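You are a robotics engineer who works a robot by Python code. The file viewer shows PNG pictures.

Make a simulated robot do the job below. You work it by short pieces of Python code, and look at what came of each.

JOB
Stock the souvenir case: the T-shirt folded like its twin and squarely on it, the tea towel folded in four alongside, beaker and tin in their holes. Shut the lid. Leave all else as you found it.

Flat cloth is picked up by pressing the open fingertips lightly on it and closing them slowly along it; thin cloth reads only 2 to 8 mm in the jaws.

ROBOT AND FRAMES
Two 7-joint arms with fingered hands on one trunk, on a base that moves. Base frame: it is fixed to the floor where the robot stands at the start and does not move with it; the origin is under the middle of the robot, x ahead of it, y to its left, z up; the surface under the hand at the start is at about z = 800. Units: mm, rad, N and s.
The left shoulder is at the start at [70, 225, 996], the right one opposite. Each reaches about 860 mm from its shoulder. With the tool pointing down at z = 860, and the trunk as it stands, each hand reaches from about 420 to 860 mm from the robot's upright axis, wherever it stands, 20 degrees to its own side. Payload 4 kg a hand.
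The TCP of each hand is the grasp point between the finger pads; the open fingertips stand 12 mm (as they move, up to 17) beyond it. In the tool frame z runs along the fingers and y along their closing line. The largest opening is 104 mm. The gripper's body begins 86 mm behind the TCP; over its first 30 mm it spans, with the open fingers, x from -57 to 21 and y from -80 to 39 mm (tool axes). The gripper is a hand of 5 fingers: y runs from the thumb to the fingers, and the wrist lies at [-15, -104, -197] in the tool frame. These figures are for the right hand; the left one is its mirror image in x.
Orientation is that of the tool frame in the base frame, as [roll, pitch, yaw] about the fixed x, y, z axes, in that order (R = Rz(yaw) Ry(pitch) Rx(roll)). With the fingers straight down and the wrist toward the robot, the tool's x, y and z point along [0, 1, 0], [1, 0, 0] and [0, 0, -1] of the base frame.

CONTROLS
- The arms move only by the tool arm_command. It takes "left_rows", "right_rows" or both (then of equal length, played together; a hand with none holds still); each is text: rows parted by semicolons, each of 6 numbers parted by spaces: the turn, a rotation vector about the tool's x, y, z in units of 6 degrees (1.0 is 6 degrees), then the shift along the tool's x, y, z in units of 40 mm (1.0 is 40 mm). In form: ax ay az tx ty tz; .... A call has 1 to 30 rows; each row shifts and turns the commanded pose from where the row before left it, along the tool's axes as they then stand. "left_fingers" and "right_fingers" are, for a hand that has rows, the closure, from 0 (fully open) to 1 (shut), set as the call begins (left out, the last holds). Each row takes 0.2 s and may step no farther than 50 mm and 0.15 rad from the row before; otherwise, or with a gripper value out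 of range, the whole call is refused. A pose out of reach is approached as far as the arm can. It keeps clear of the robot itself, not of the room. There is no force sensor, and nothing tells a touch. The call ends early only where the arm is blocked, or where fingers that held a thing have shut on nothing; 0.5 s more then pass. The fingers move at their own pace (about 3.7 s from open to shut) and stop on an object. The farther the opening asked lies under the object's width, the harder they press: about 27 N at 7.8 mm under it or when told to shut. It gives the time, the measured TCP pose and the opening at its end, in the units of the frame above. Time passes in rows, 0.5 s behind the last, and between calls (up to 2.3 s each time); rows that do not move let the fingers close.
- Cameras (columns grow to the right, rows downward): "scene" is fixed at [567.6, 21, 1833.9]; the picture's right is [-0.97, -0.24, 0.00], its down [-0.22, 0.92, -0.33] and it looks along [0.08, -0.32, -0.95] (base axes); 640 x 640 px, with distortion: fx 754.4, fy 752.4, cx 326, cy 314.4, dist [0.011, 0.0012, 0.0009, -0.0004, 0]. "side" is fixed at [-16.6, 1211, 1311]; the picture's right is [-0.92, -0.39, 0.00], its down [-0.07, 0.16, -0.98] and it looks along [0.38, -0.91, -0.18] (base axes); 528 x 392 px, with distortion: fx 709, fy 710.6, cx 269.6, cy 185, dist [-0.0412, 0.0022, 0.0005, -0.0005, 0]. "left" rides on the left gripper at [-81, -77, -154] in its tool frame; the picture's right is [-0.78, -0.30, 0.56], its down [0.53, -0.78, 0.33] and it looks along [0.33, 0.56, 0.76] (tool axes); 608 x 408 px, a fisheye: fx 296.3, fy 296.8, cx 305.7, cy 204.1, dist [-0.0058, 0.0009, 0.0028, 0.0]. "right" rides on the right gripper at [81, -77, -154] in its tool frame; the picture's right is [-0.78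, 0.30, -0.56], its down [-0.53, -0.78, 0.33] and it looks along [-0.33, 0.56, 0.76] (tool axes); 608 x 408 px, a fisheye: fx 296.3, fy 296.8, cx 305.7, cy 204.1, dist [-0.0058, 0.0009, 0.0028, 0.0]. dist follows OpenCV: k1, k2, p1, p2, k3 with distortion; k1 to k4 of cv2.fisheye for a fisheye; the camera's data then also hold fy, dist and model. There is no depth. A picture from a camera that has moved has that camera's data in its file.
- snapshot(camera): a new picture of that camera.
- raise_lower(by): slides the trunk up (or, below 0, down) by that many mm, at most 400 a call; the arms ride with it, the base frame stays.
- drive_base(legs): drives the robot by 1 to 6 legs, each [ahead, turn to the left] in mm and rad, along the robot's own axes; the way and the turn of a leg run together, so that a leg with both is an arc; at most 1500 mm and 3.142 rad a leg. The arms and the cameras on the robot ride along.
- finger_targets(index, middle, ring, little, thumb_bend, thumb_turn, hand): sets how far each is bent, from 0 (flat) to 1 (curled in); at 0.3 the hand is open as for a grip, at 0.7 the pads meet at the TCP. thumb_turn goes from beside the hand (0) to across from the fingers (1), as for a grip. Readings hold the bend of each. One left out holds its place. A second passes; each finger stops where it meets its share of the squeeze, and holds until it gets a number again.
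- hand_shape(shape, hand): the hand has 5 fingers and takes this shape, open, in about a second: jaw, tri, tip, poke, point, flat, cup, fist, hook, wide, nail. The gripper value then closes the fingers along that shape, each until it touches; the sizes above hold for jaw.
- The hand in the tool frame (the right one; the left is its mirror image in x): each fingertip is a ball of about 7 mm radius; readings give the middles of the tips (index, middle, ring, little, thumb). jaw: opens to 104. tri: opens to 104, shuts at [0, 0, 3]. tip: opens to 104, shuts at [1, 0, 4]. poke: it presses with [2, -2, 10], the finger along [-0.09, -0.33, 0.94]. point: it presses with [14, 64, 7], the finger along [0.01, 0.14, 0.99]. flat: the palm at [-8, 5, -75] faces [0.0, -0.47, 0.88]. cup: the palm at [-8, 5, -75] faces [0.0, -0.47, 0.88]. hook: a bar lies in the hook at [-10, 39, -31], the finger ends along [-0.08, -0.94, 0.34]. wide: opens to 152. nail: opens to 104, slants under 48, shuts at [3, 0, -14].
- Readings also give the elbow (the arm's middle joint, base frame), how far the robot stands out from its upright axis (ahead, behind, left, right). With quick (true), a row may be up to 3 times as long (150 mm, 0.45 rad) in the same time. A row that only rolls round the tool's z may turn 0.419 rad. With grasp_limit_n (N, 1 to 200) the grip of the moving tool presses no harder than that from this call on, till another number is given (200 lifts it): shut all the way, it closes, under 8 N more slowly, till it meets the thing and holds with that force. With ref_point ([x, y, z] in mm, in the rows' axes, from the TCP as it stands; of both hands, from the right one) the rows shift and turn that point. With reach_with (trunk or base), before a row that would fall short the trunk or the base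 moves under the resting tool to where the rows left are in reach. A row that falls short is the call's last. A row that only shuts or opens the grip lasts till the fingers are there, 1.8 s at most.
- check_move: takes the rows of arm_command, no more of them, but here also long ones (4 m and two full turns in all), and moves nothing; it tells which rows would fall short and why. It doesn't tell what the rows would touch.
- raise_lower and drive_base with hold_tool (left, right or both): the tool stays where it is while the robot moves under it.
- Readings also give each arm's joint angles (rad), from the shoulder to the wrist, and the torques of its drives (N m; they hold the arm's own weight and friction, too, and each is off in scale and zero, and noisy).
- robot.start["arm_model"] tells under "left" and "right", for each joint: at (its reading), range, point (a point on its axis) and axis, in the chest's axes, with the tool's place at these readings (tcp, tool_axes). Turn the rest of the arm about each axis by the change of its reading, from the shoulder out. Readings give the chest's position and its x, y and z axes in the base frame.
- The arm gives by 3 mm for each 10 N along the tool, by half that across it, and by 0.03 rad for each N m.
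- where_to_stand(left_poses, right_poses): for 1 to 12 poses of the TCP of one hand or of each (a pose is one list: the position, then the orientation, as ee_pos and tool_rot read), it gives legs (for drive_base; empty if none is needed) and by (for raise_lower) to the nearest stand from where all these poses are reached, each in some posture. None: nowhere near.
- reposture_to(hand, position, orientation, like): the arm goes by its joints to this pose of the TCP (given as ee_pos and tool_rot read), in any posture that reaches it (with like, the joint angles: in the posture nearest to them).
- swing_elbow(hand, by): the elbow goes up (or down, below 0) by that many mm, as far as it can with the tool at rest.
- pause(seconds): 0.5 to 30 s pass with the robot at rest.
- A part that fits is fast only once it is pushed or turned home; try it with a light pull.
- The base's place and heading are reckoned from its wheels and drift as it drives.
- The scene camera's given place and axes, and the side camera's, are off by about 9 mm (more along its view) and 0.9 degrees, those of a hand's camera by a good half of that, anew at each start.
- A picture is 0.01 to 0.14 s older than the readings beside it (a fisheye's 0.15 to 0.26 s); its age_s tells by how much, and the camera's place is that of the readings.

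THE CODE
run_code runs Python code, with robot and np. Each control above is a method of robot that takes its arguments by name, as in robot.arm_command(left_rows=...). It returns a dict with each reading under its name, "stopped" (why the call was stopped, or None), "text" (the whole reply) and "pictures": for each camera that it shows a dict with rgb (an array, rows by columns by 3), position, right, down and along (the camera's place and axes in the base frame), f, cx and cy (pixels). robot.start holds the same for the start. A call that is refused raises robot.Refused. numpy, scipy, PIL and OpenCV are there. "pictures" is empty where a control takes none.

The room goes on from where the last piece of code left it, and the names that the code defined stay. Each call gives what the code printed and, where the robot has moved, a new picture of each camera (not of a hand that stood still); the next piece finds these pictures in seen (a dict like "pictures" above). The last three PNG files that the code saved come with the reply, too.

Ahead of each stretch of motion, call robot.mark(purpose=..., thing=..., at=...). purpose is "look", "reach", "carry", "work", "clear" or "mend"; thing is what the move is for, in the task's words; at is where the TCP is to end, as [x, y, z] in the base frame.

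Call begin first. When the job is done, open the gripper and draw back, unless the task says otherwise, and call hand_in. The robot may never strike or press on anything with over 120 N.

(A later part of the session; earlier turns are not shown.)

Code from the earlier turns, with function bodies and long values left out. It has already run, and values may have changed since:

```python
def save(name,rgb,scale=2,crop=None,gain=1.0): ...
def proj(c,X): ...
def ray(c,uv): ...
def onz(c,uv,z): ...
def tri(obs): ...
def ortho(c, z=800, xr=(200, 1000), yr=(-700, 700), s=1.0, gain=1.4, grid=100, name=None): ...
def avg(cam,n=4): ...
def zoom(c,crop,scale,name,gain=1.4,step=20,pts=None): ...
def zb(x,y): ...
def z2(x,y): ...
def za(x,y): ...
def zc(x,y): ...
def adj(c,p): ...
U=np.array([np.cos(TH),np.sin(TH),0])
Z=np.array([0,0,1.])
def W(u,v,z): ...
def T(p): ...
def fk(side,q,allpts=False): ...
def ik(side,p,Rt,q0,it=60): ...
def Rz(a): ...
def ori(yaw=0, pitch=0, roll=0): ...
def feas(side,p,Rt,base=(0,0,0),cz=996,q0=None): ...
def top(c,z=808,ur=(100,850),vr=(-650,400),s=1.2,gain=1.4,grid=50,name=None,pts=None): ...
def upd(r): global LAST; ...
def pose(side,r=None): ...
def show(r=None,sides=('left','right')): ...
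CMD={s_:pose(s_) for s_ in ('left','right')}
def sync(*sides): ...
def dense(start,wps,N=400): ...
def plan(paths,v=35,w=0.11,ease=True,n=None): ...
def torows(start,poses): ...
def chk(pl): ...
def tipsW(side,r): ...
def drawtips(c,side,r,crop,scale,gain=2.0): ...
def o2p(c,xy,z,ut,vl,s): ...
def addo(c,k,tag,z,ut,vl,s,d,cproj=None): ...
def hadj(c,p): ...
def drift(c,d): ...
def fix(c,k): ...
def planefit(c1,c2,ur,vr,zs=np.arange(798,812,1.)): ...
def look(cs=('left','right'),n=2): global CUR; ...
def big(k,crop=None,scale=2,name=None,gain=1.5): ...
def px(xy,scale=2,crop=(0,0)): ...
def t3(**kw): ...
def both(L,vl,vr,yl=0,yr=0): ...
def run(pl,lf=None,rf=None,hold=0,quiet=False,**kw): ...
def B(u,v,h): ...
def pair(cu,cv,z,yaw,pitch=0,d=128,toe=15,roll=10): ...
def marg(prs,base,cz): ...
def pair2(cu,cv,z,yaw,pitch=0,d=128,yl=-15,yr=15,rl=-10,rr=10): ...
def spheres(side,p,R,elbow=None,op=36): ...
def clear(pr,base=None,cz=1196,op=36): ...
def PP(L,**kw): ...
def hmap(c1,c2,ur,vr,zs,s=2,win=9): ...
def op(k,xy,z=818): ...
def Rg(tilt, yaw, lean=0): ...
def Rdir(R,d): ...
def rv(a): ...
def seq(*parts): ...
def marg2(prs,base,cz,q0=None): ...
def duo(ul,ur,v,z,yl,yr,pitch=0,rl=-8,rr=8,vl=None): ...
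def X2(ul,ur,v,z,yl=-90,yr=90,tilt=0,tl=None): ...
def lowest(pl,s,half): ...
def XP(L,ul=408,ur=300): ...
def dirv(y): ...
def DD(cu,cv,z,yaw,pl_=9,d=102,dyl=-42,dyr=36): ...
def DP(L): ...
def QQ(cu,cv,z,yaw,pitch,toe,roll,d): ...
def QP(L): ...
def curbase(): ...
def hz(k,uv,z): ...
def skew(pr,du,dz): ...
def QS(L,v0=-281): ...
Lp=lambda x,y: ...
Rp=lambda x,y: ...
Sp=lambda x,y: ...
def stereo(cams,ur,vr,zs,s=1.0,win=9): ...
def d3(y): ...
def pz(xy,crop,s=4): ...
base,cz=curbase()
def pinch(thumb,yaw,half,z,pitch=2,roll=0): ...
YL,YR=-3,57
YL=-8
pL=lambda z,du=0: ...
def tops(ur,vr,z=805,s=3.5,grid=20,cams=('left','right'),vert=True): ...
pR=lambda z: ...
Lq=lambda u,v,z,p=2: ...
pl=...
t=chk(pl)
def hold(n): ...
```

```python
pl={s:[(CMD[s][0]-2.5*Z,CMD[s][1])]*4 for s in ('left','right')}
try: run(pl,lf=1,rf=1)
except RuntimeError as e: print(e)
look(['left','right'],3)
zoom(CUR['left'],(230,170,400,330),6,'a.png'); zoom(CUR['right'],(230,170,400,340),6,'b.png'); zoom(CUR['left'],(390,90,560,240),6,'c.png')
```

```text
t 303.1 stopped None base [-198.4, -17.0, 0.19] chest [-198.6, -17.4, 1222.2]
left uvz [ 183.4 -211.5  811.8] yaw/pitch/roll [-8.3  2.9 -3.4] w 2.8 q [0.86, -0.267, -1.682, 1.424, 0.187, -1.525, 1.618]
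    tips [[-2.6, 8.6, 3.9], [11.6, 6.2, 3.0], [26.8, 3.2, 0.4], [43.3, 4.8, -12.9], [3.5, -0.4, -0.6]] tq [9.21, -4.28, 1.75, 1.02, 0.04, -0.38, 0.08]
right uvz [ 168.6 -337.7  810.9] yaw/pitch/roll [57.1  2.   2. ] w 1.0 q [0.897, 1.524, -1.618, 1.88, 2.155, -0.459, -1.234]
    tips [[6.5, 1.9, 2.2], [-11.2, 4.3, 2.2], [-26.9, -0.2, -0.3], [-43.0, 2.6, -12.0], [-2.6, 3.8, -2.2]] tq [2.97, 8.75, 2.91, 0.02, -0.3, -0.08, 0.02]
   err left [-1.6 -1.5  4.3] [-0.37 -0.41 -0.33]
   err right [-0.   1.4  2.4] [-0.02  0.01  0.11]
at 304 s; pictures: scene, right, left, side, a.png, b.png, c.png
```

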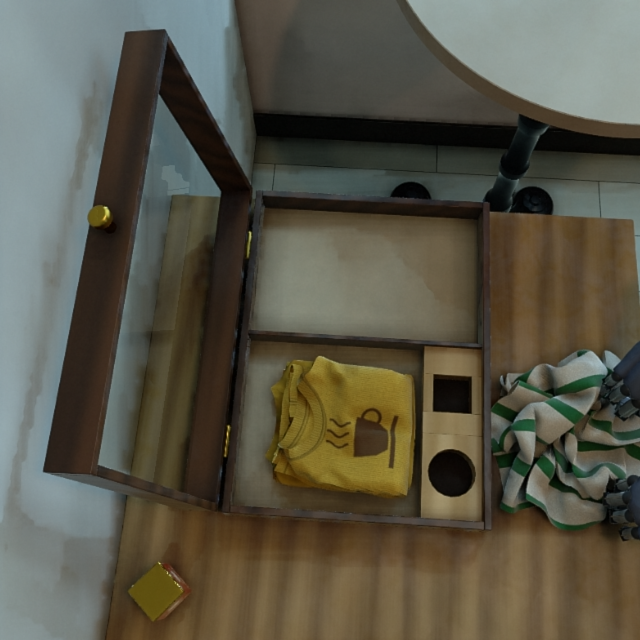

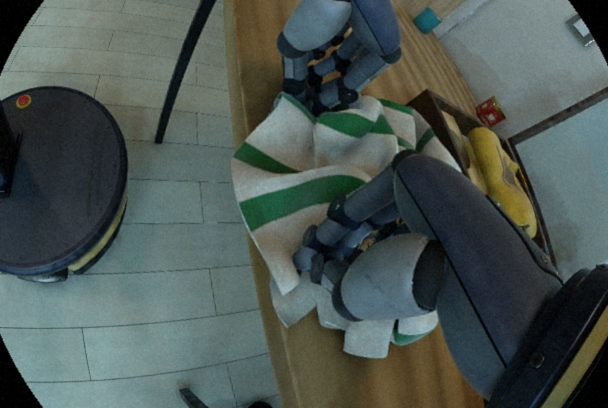

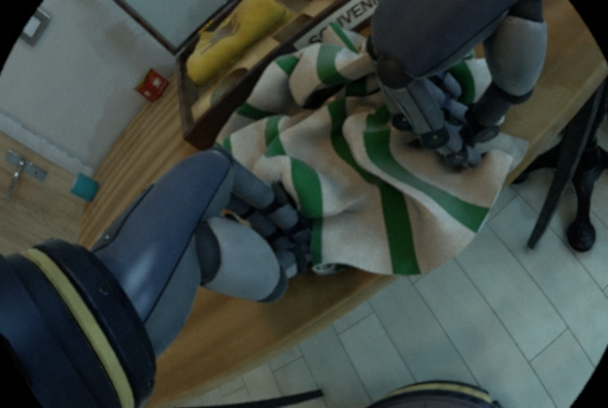

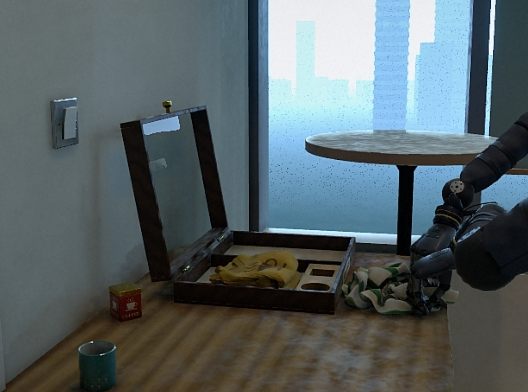

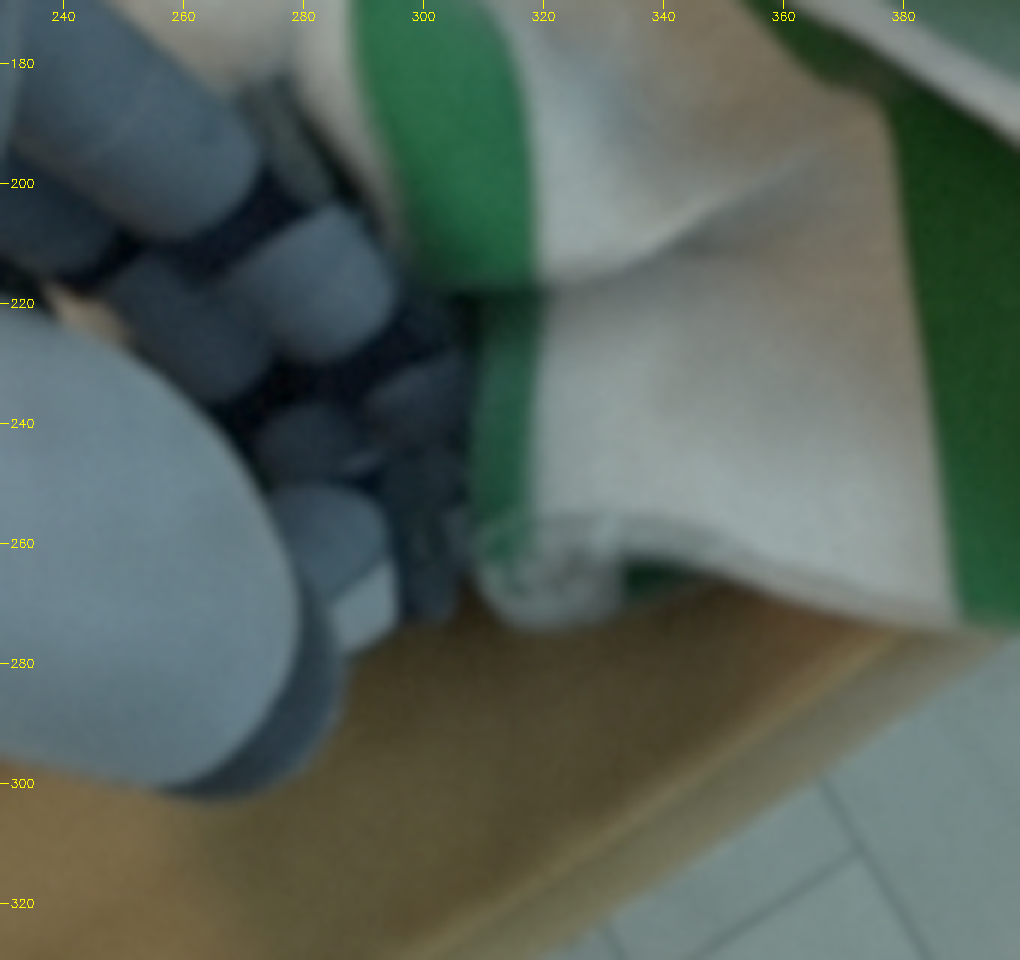

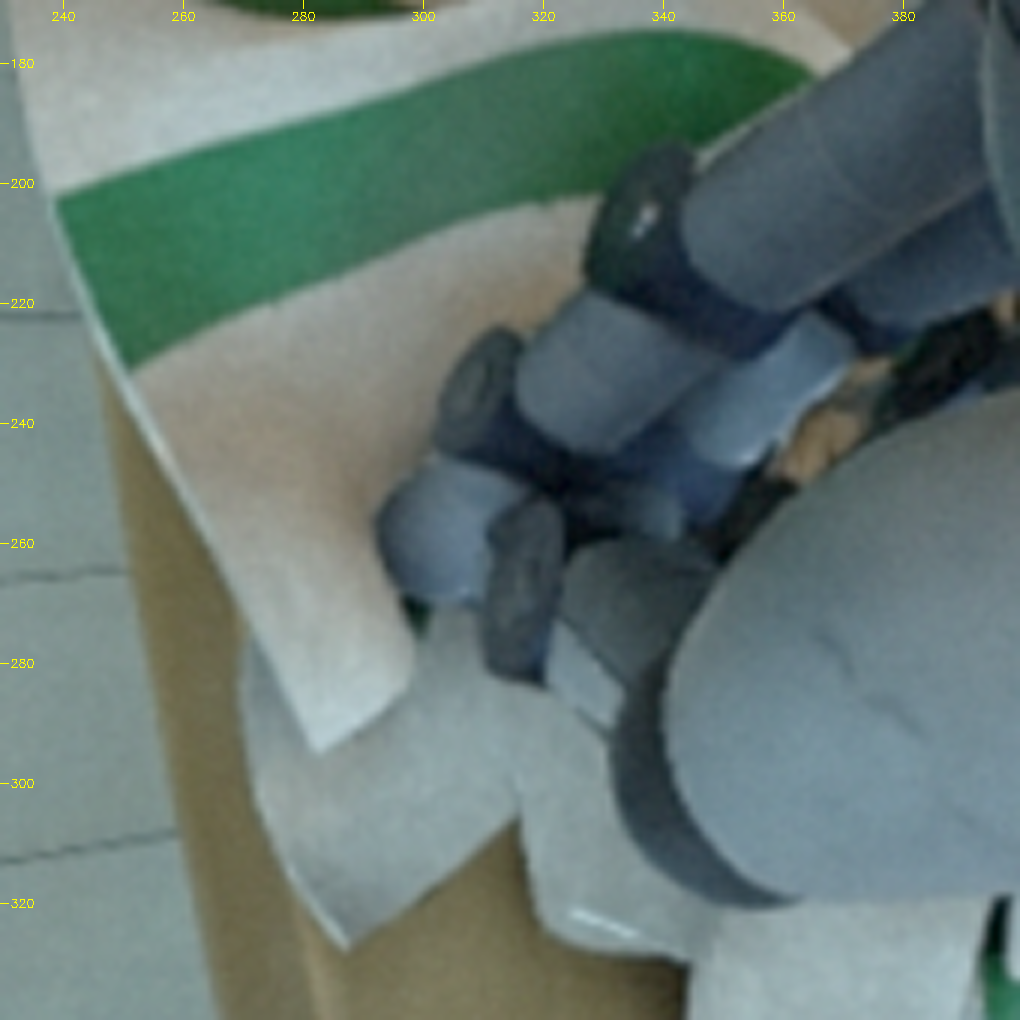

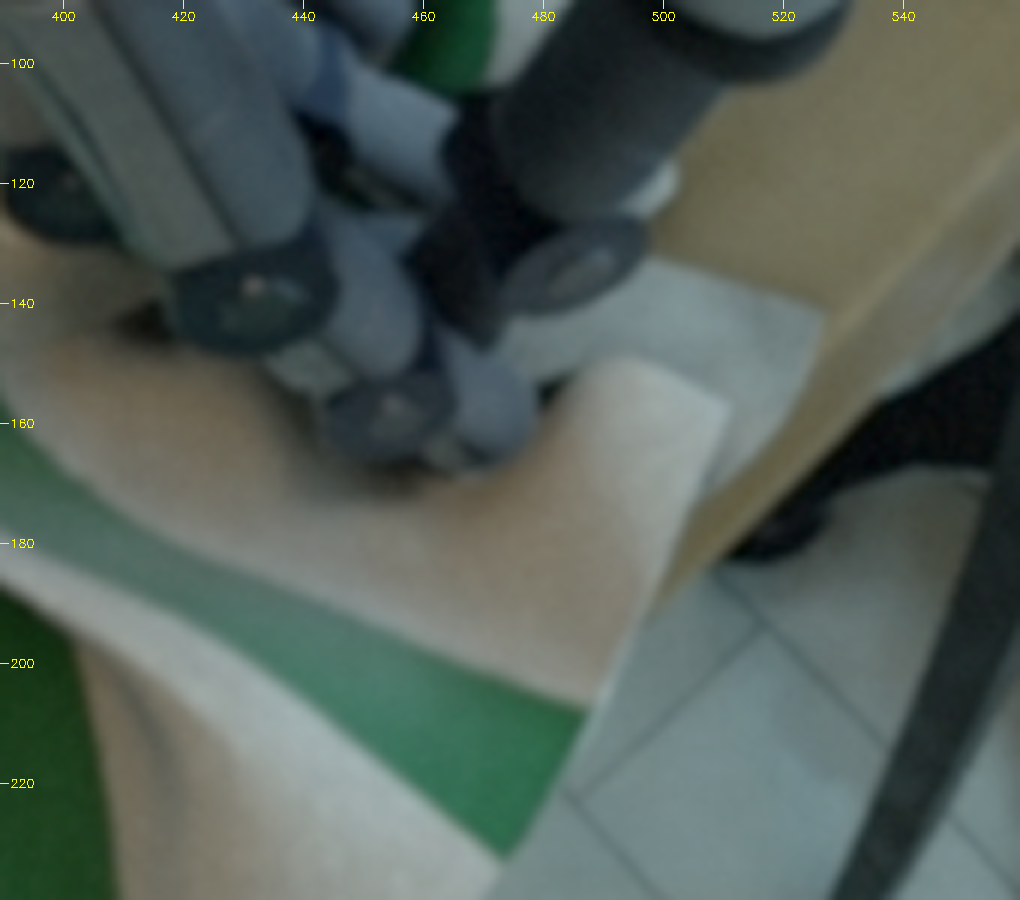

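```python
robot.mark(purpose='work',thing='tea towel',at=list(map(float,W(185,-205,880))))
pl=plan({'left':[(W(185,-210,835),ori(YL,2.5,-3)),(W(185,-204,882),ori(-14,2.5,-3))],'right':[(W(168.6,-339,835),ori(YR,2,2)),(W(172,-345,882),ori(50,2,2))]},n=6)
t=chk(pl); print(t[:60])
if t.startswith('every row'):
    run(pl)
    look(['left','right'])
    big('left',name='b.png'); big('right',name='c.png')
```

```text
every row is in reach
left fingertips at the last pose, as n
t 305.5 stopped None base [-198.4, -17.0, 0.19] chest [-197.3, -18.5, 1222.3]
left uvz [ 185.1 -204.2  882.7] yaw/pitch/roll [-13.9   2.6  -3.1] w 1.2 q [0.942, -0.223, -1.566, 1.614, 0.271, -1.627, 1.475]
    tips [[-5.9, 8.0, 4.1], [10.2, 6.9, 3.3], [27.0, 1.7, 0.9], [42.7, 3.7, -11.5], [1.0, -0.1, -0.5]] tq [11.89, -7.07, 5.2, 2.92, -0.8, 0.21, 0.12]
right uvz [ 170.8 -345.5  880. ] yaw/pitch/roll [50.   1.7  2.2] w 1.8 q [0.96, 1.674, -1.518, 2.033, 1.997, -0.524, -0.908]
    tips [[7.8, 1.1, 3.3], [-12.1, 3.8, 3.2], [-28.2, 2.6, 1.0], [-42.1, 5.8, -13.1], [-0.8, 1.3, -2.8]] tq [4.78, 6.72, 5.96, 0.97, 0.42, 0.5, -0.08]
   err left [ 0.1 -0.2  0.7] [-0.1 -0.1  0.1]
   err right [-1.2 -0.5 -2. ] [-0.18  0.31  0.01]
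at 306 s; pictures: scene, right, left, side, b.png, c.png
```

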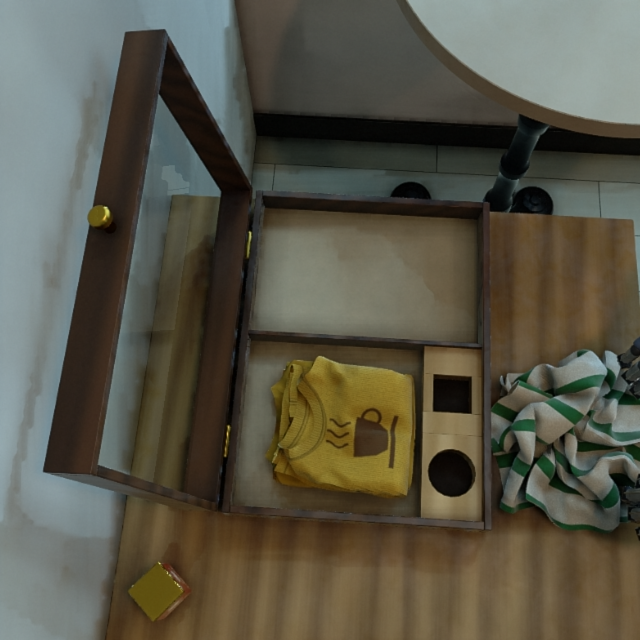

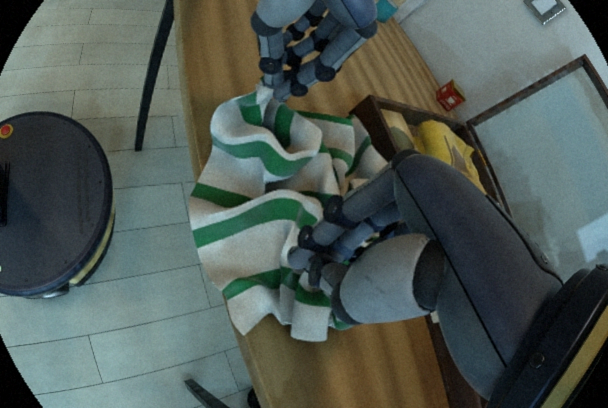

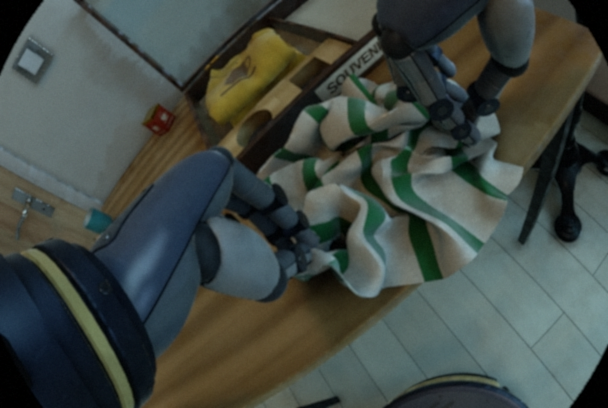

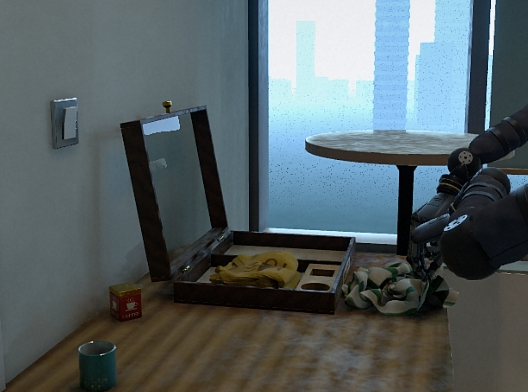

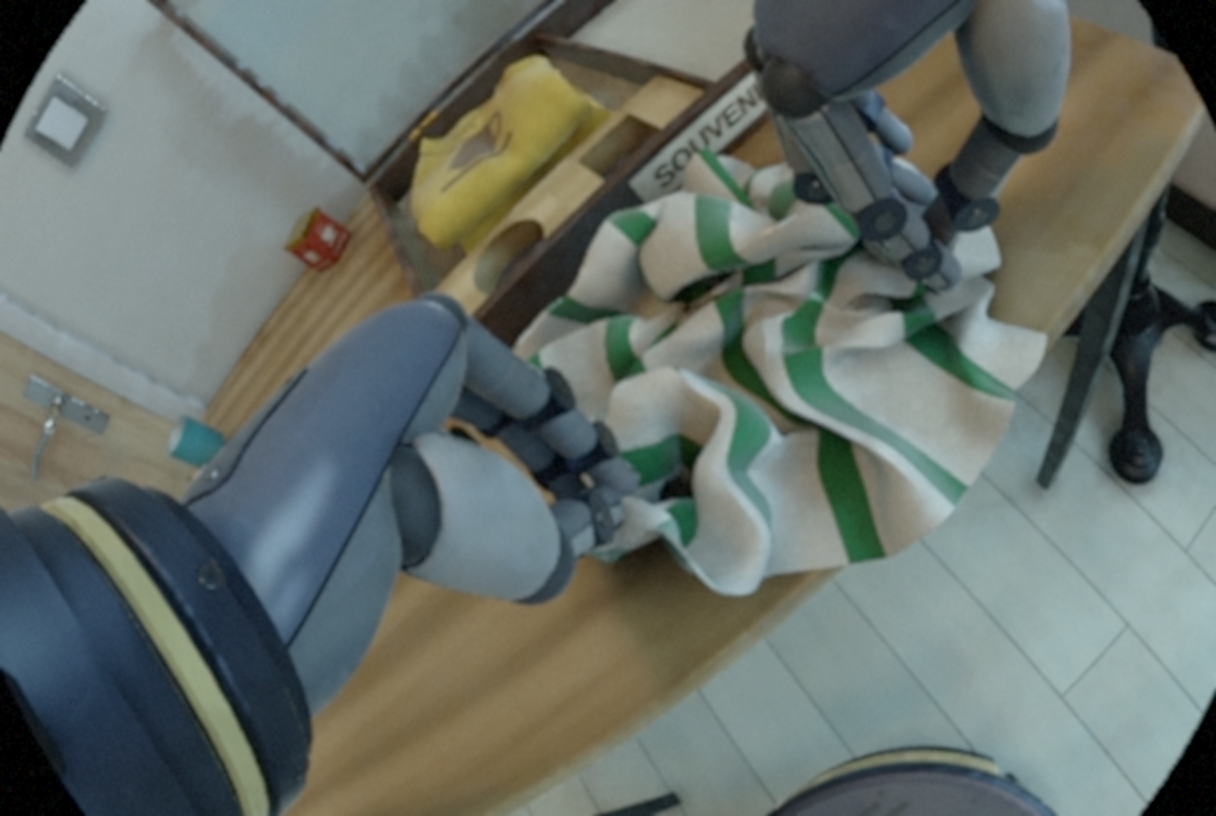

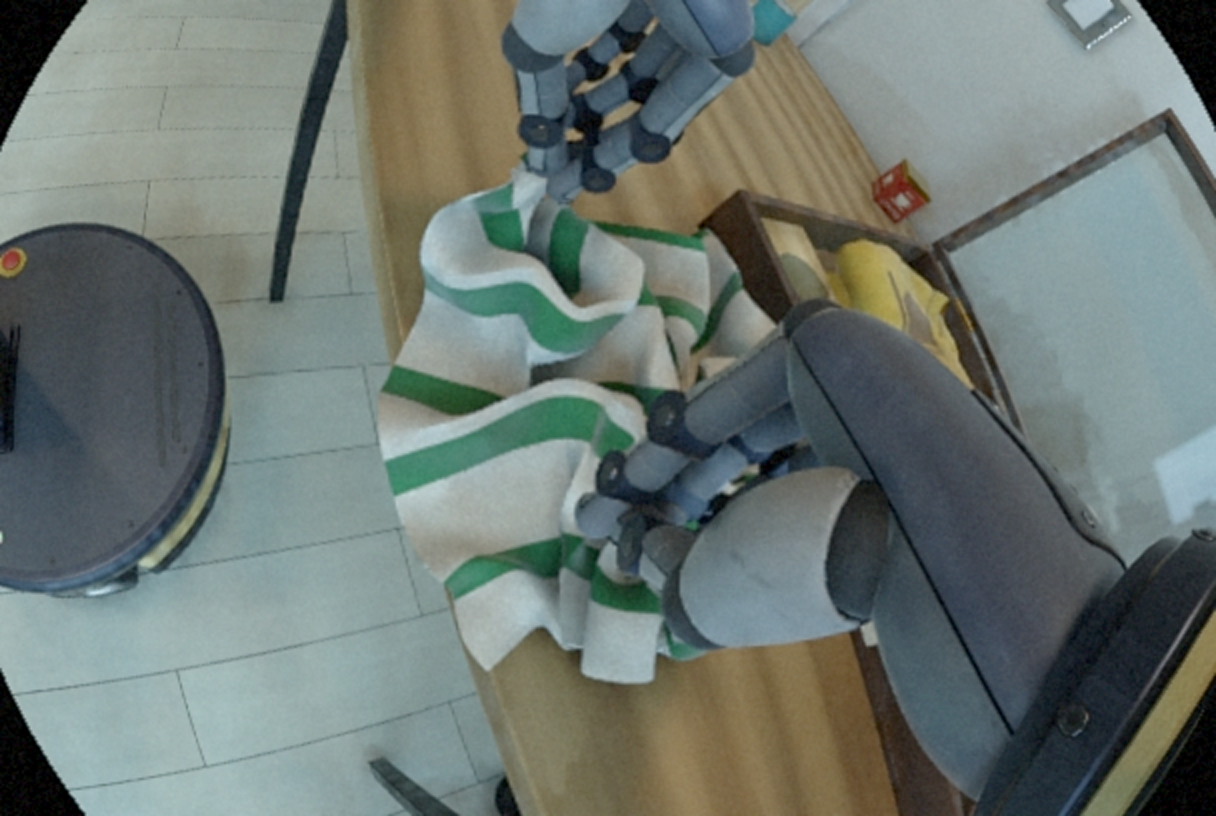

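```python
look(['left','right','scene'],4)
print(tops((100,280),(-440,-160)))
zoom(CUR['left'],(370,70,550,300),4,'b.png'); zoom(CUR['right'],(170,150,370,360),5,'c.png')
```

```text
[[ 192. -212.  879.]
 [ 194. -196.  879.]
 [ 193. -179.  880.]
 [ 199. -163.  892.]
 [ 185. -203.  883.]
 [ 165. -340.  877.]
 [ 182. -350.  876.]
 [ 194. -362.  878.]
 [ 207. -369.  892.]
 [ 172. -345.  883.]]
at 306 s; pictures: a.png, b.png, c.png
```

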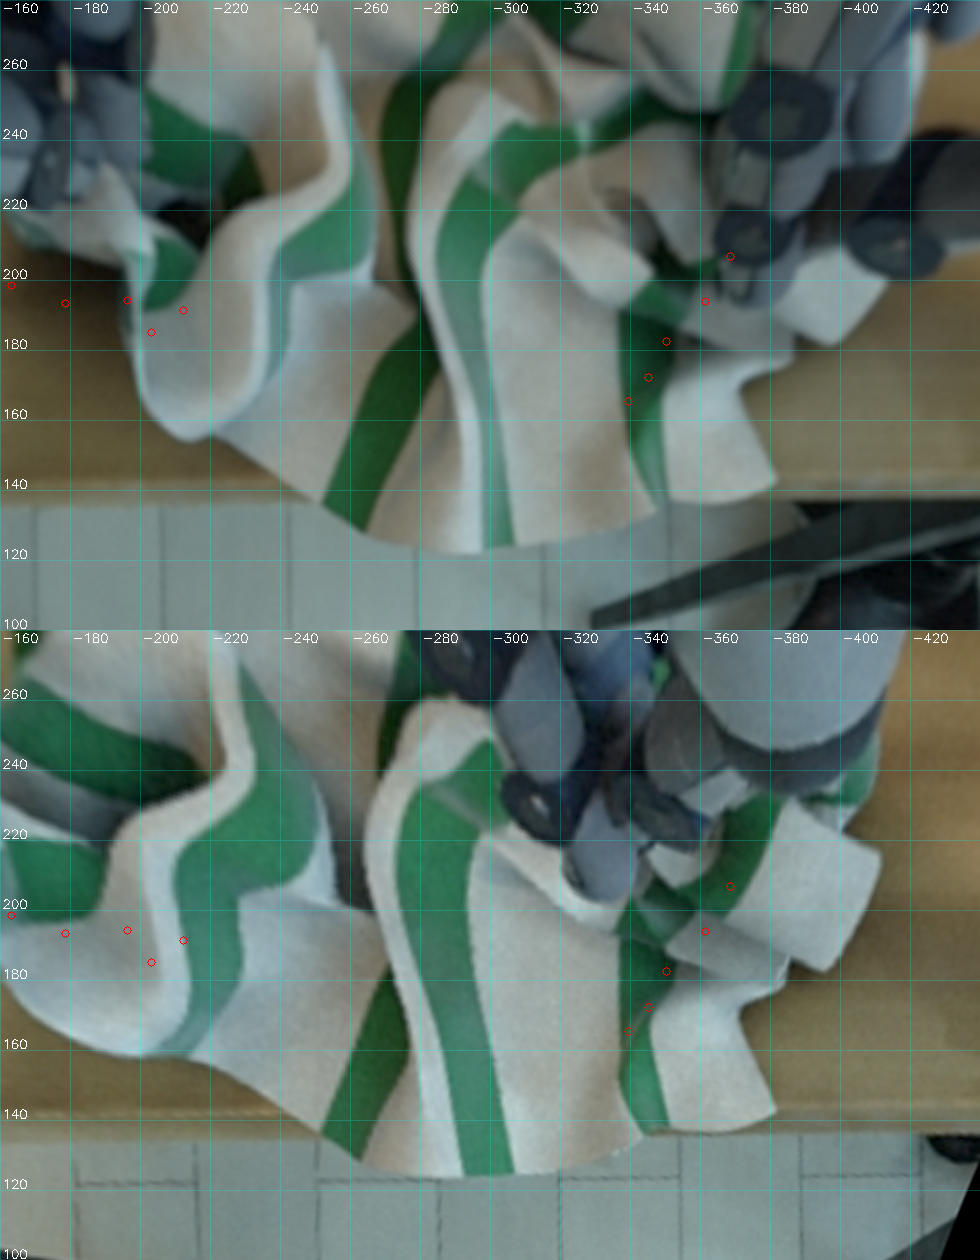

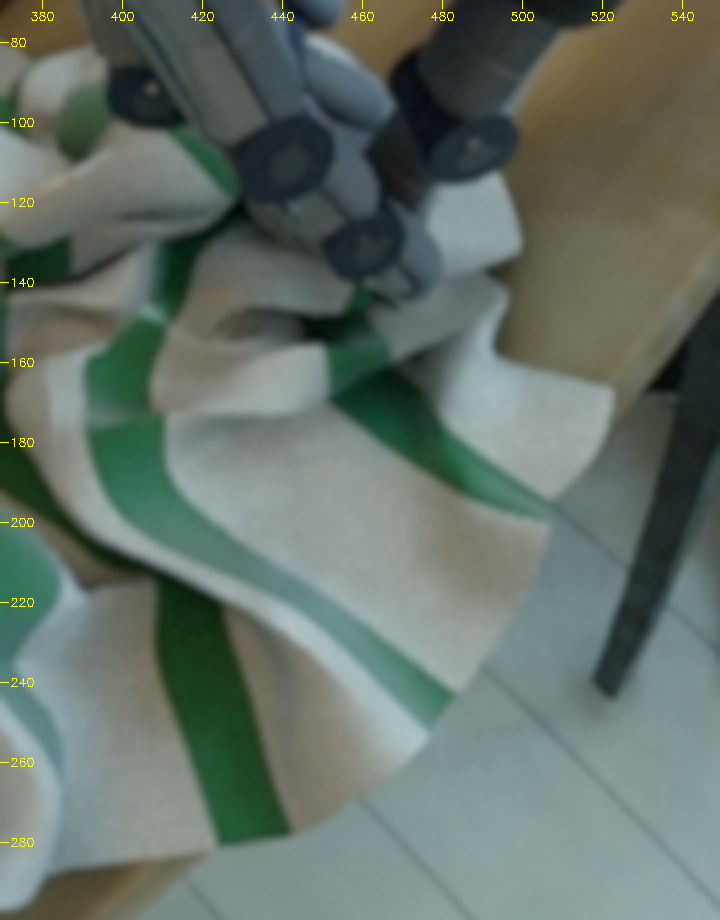

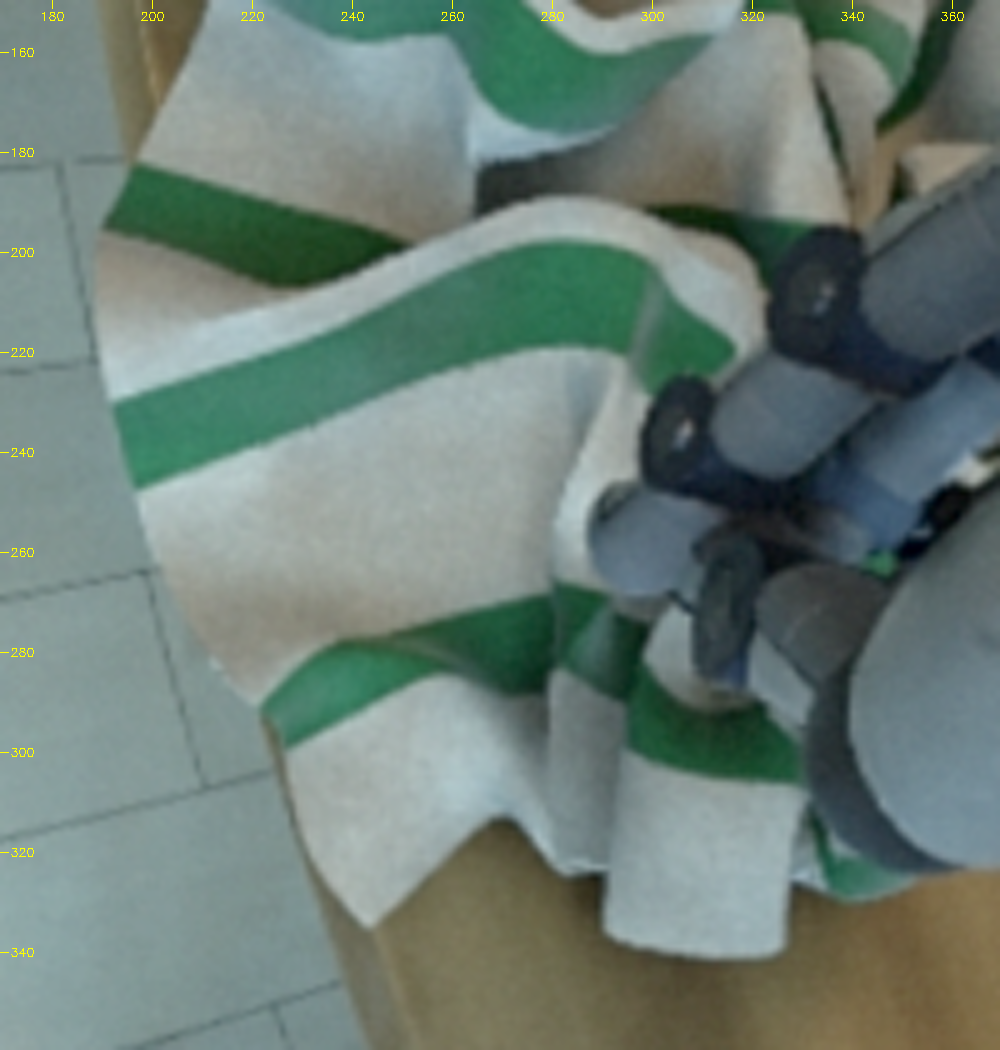

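```python
YR=70
def pR(z,half=26,pitch=3): return pinch((150.5,-371.5),YR,half,z,pitch,1.5)
robot.mark(purpose='mend',thing='tea towel',at=list(map(float,pR(811)[0])))
pl=plan({'right':[pR(850),pR(822)]},n=6)
pl2=seq(({'right':[pR(850),pR(822)]},dict(n=6)),({'right':[pR(811.5),pR(810,8,9)]},dict(n=5)))
t=chk(pl2); print(t[:60], clear({'left':CMD['left'],'right':pR(822)},base,cz,26))
if t.startswith('every row'):
    run(pl,rf=0.65)
    look(['left','right'],3)
    print(tops((100,280),(-440,-160)))
```

```text
every row is in reach
right fingertips at the last pose, as  (84, 12, 10)
t 307.4 stopped None base [-198.4, -17.0, 0.19] chest [-197.2, -18.5, 1222.3]
right uvz [ 158.3 -347.5  819.6] yaw/pitch/roll [70.  3.  2.] w 36.0 q [0.908, 1.525, -1.587, 1.819, 2.278, -0.668, -1.517]
    tips [[6.7, 25.1, 3.3], [-10.9, 25.1, 3.6], [-28.2, 25.5, 0.0], [-42.3, 28.6, -12.2], [0.6, -25.2, 2.8]] tq [6.2, 8.52, 6.26, 1.66, 0.39, 0.11, -0.02]
   err right [-1.1 -0.4 -2.4] [0.09 0.5  0.05]
[[ 191. -212.  879.]
 [ 194. -197.  879.]
 [ 193. -179.  880.]
 [ 199. -163.  892.]
 [ 185. -204.  883.]
 [ 161. -321.  818.]
 [ 177. -327.  817.]
 [ 194. -333.  820.]
 [ 208. -336.  832.]
 [ 149. -371.  816.]]
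at 307 s; pictures: scene, right, side, a.png
```

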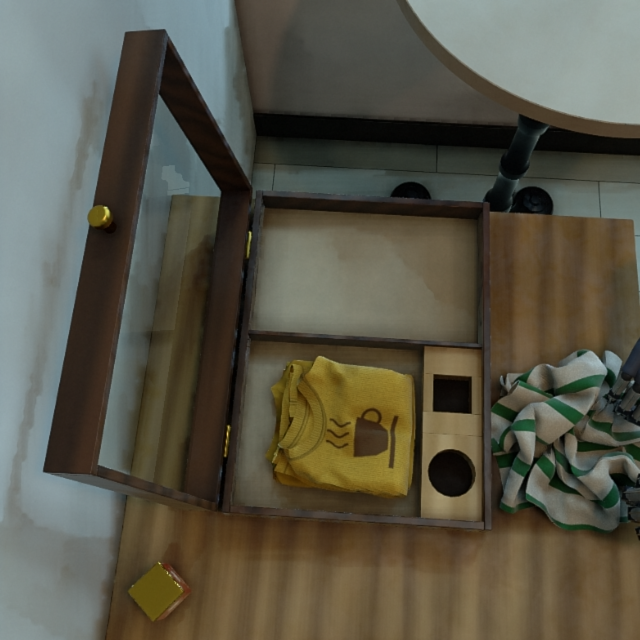

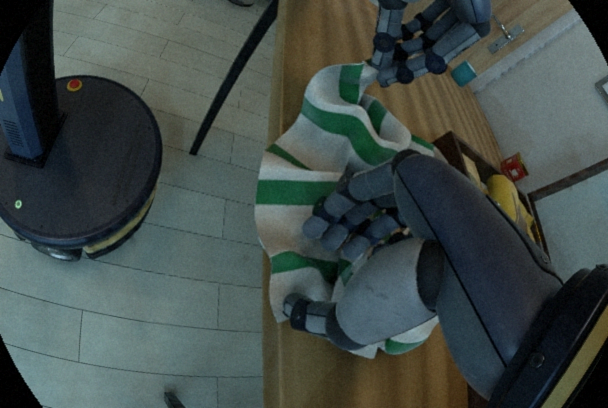

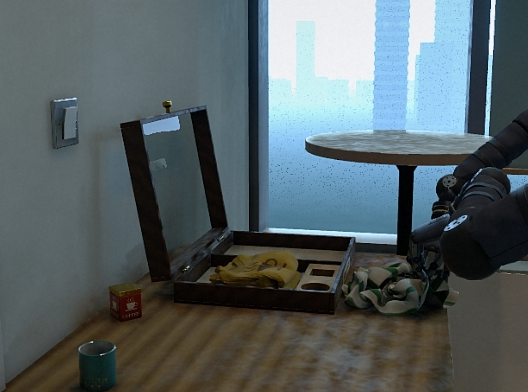

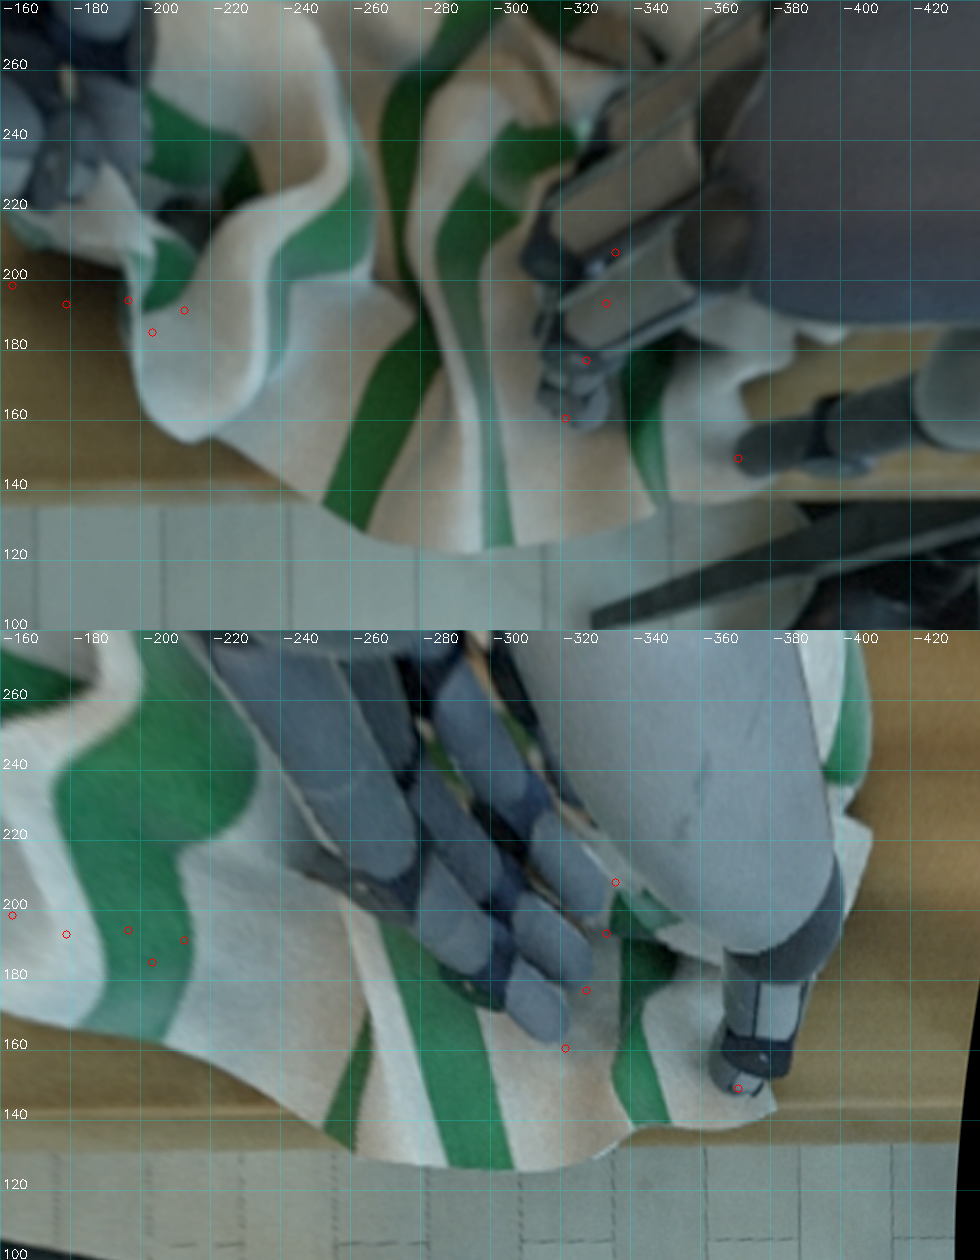

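```python
run(plan({'right':[pR(811.5,26,3.5)]},n=2,ease=False),quiet=True)
pl=plan({'right':[pR(811,17,5.5),pR(810,9,9)]},n=5,ease=False)
try: run(pl,rf=0.85)
except RuntimeError as e: print(e)
look(['left','right'],2)
print(tops((100,280),(-440,-160))); zoom(CUR['right'],(230,170,400,340),6,'b.png'); zoom(CUR['left'],(420,90,590,250),6,'c.png')
```

```text
t 309.8 stopped None base [-198.4, -17.0, 0.19] chest [-197.9, -18.1, 1222.4]
right uvz [ 152.9 -362.7  810.7] yaw/pitch/roll [69.9  9.   1.8] w 9.8 q [0.836, 1.527, -1.588, 1.71, 2.58, -0.716, -1.847]
    tips [[5.5, 8.2, 2.8], [-11.1, 11.0, 4.1], [-27.6, 7.8, 1.1], [-42.5, 10.1, -11.3], [-0.8, -1.8, -0.7]] tq [3.37, 8.76, 3.63, -0.04, -0.16, -0.04, -0.13]
   err right [-0.7  0.3  0.7] [ 0.07  0.29 -0.05]
[[ 191. -212.  879.]
 [ 194. -196.  879.]
 [ 193. -178.  880.]
 [ 198. -163.  892.]
 [ 185. -203.  883.]
 [ 151. -353.  809.]
 [ 167. -356.  808.]
 [ 181. -365.  810.]
 [ 196. -370.  822.]
 [ 153. -365.  811.]]
at 310 s; pictures: scene, right, side, a.png, b.png, c.png
```

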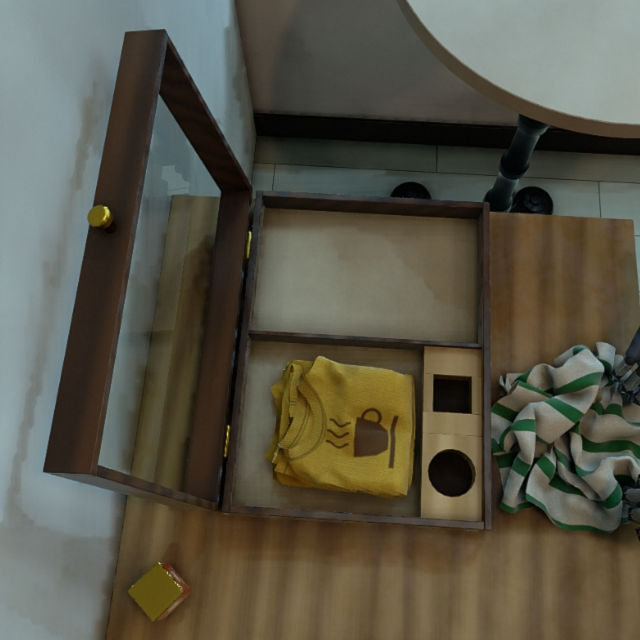

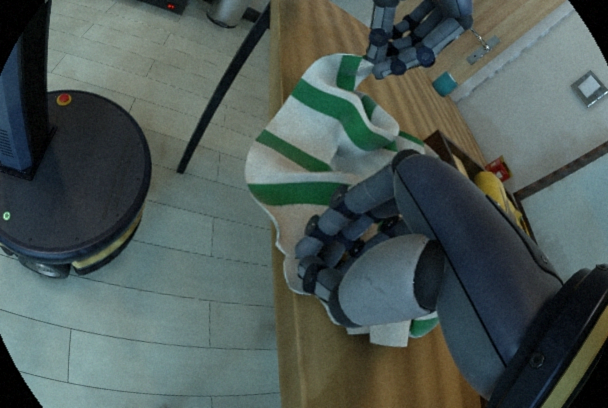

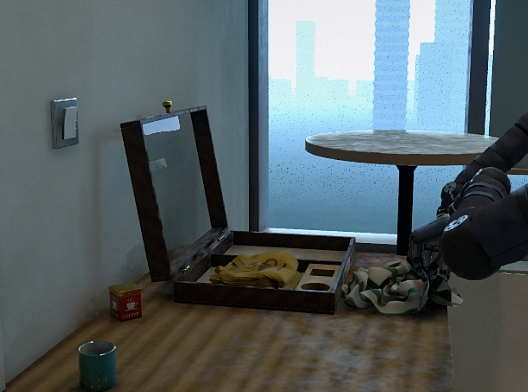

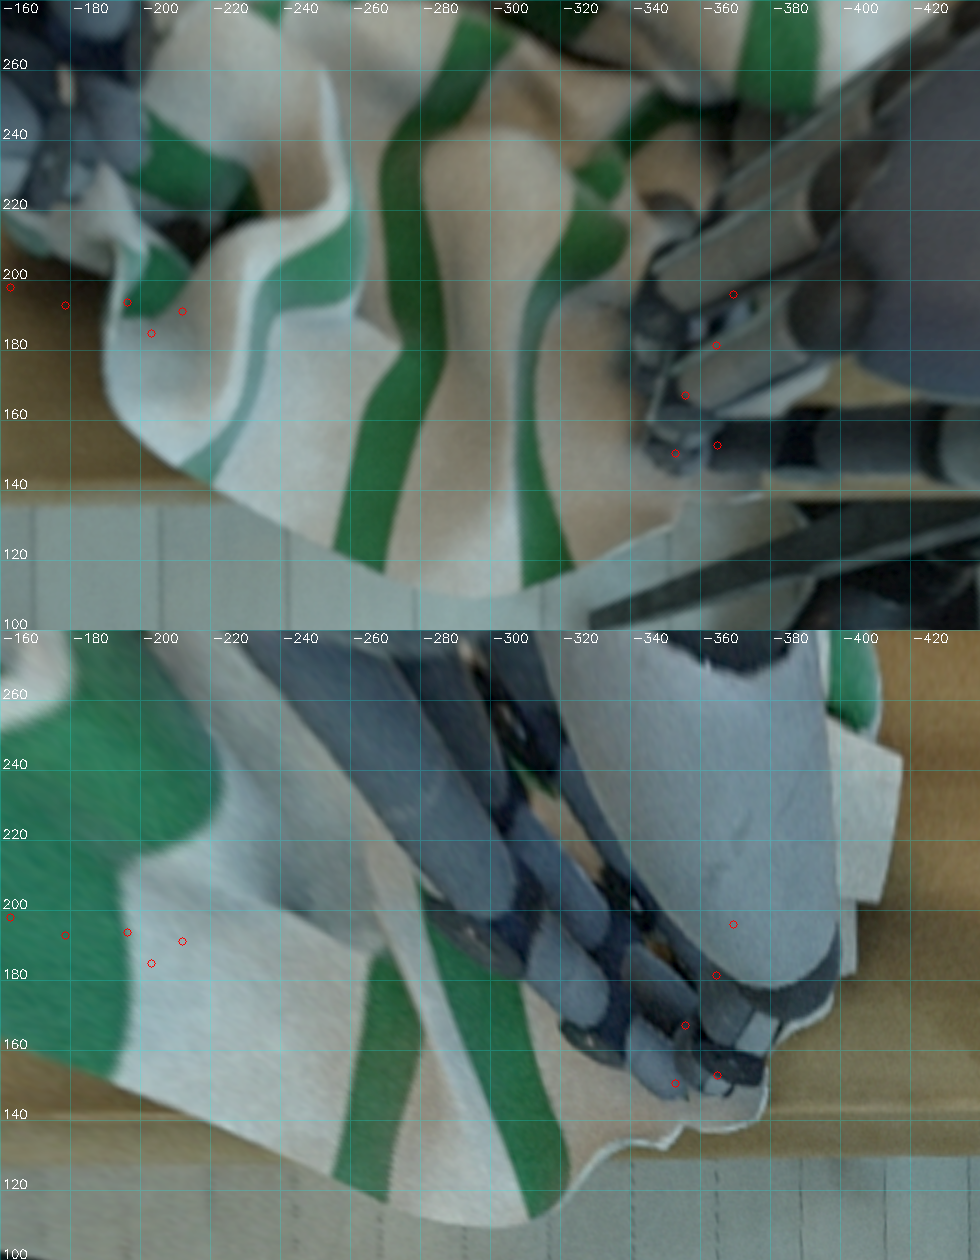

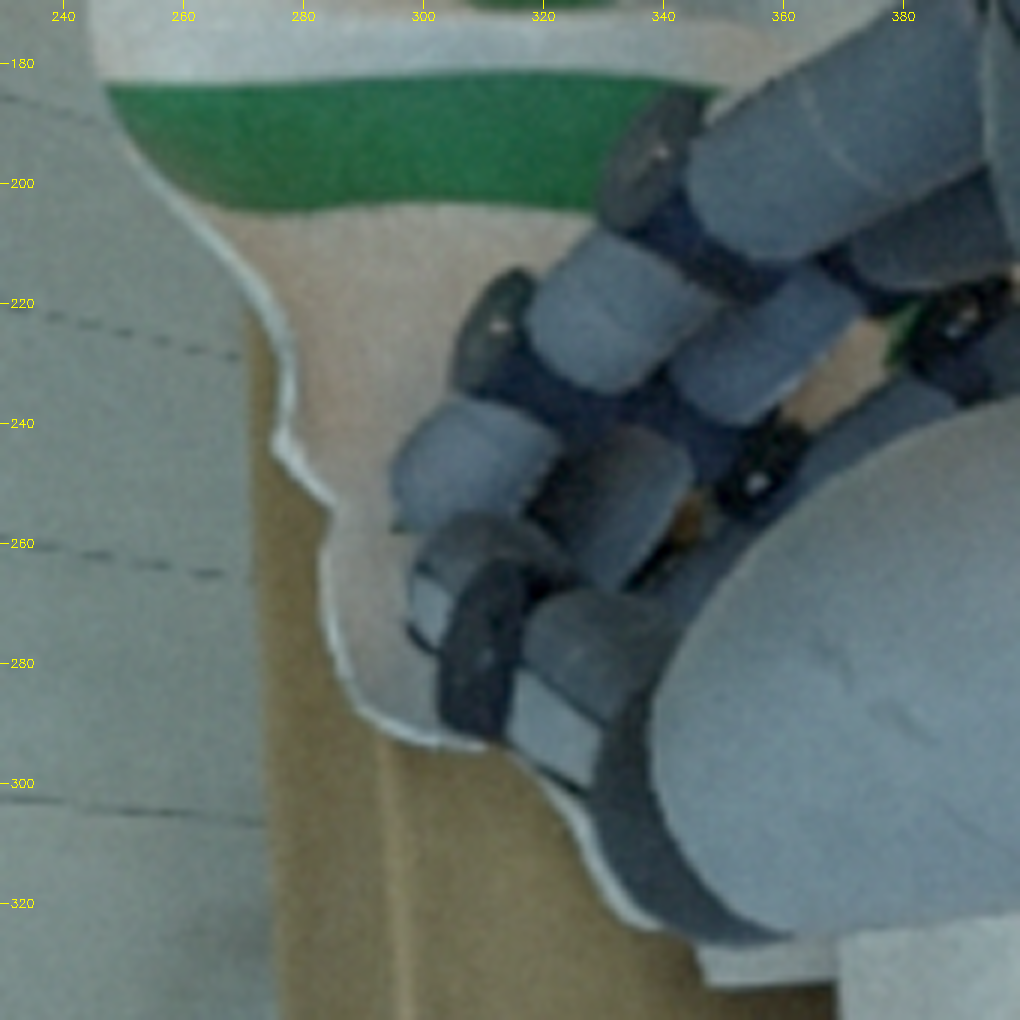

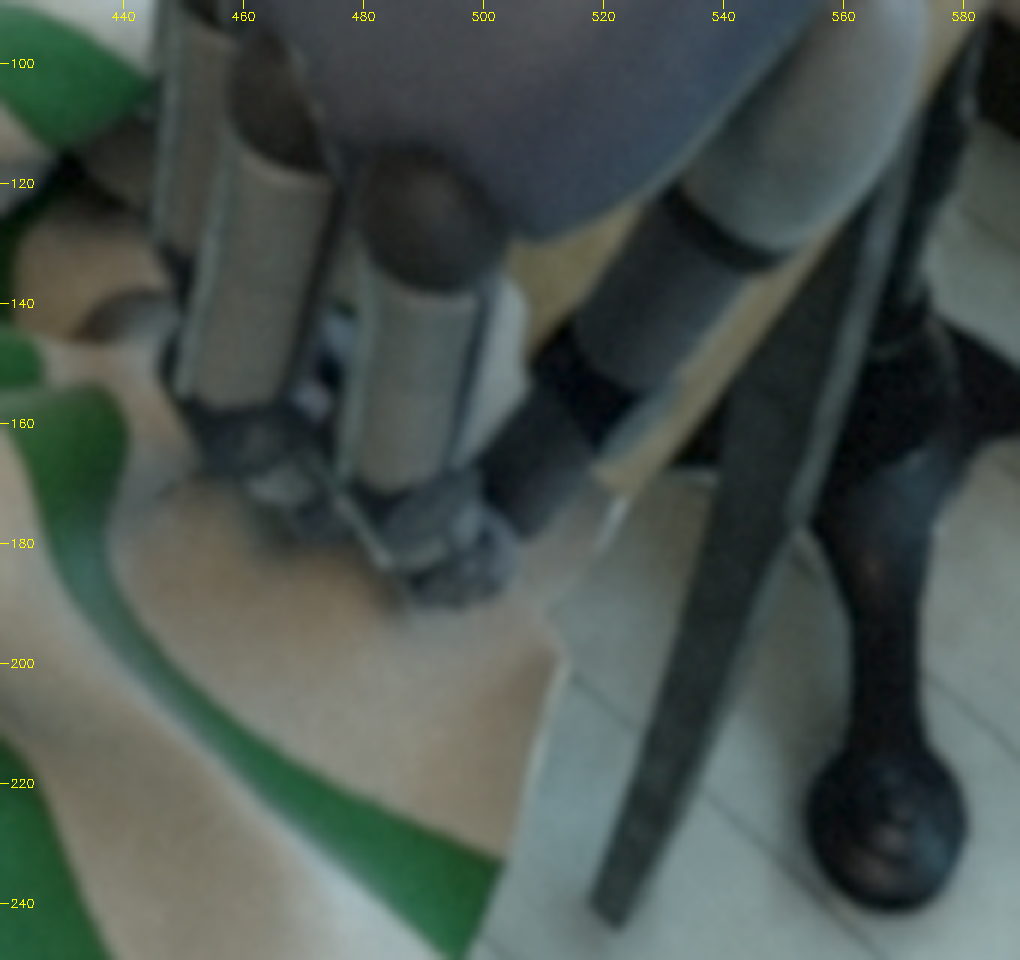

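```python
p0,R0_=CMD['right']
robot.mark(purpose='mend',thing='tea towel',at=list(map(float,W(128,-368,808))))
drag=plan({'right':[(p0-1.0*Z,R0_),(p0-1.0*Z-19*U,R0_)]},n=4,ease=False)
keep=dict(CMD); CMD['right']=drag['right'][-1]
up=plan({'right':[(p0-19*U+14*Z,ori(68,10,1.5)),(W(118,-368,848),ori(45,24,0)),(W(108,-372,850),ori(22,35,0))]},n=8)
CMD.update(keep)
t=chk({'right':drag['right']+up['right']}); print(t[:300])
print([clear({'left':CMD['left'],'right':x},base,cz,33) for x in up['right']])
print(marg([{'right':x} for x in up['right']+[(W(130,-368,808),ori(22,35,0))]],base,cz).round(2))
```

```text
every row is in reach
right fingertips at the last pose, as now bent (base frame): [[177.0, -337.0, 850.0], [187.0, -351.0, 852.0], [193.0, -367.0, 851.0], [197.0, -383.0, 863.0], [171.0, -348.0, 847.0]]
[(110, 12, 16), (113, 12, 15), (118, 0, 7), (119, 0, 7), (121, 0, 7), (122, 0, 7), (123, 0, 7), (124, 0, 7)]
[ 0.21  0.07  0.12 -0.12  0.   -0.04 -0.15 -0.22 -0.99]
at 310 s; pictures: scene, side
```

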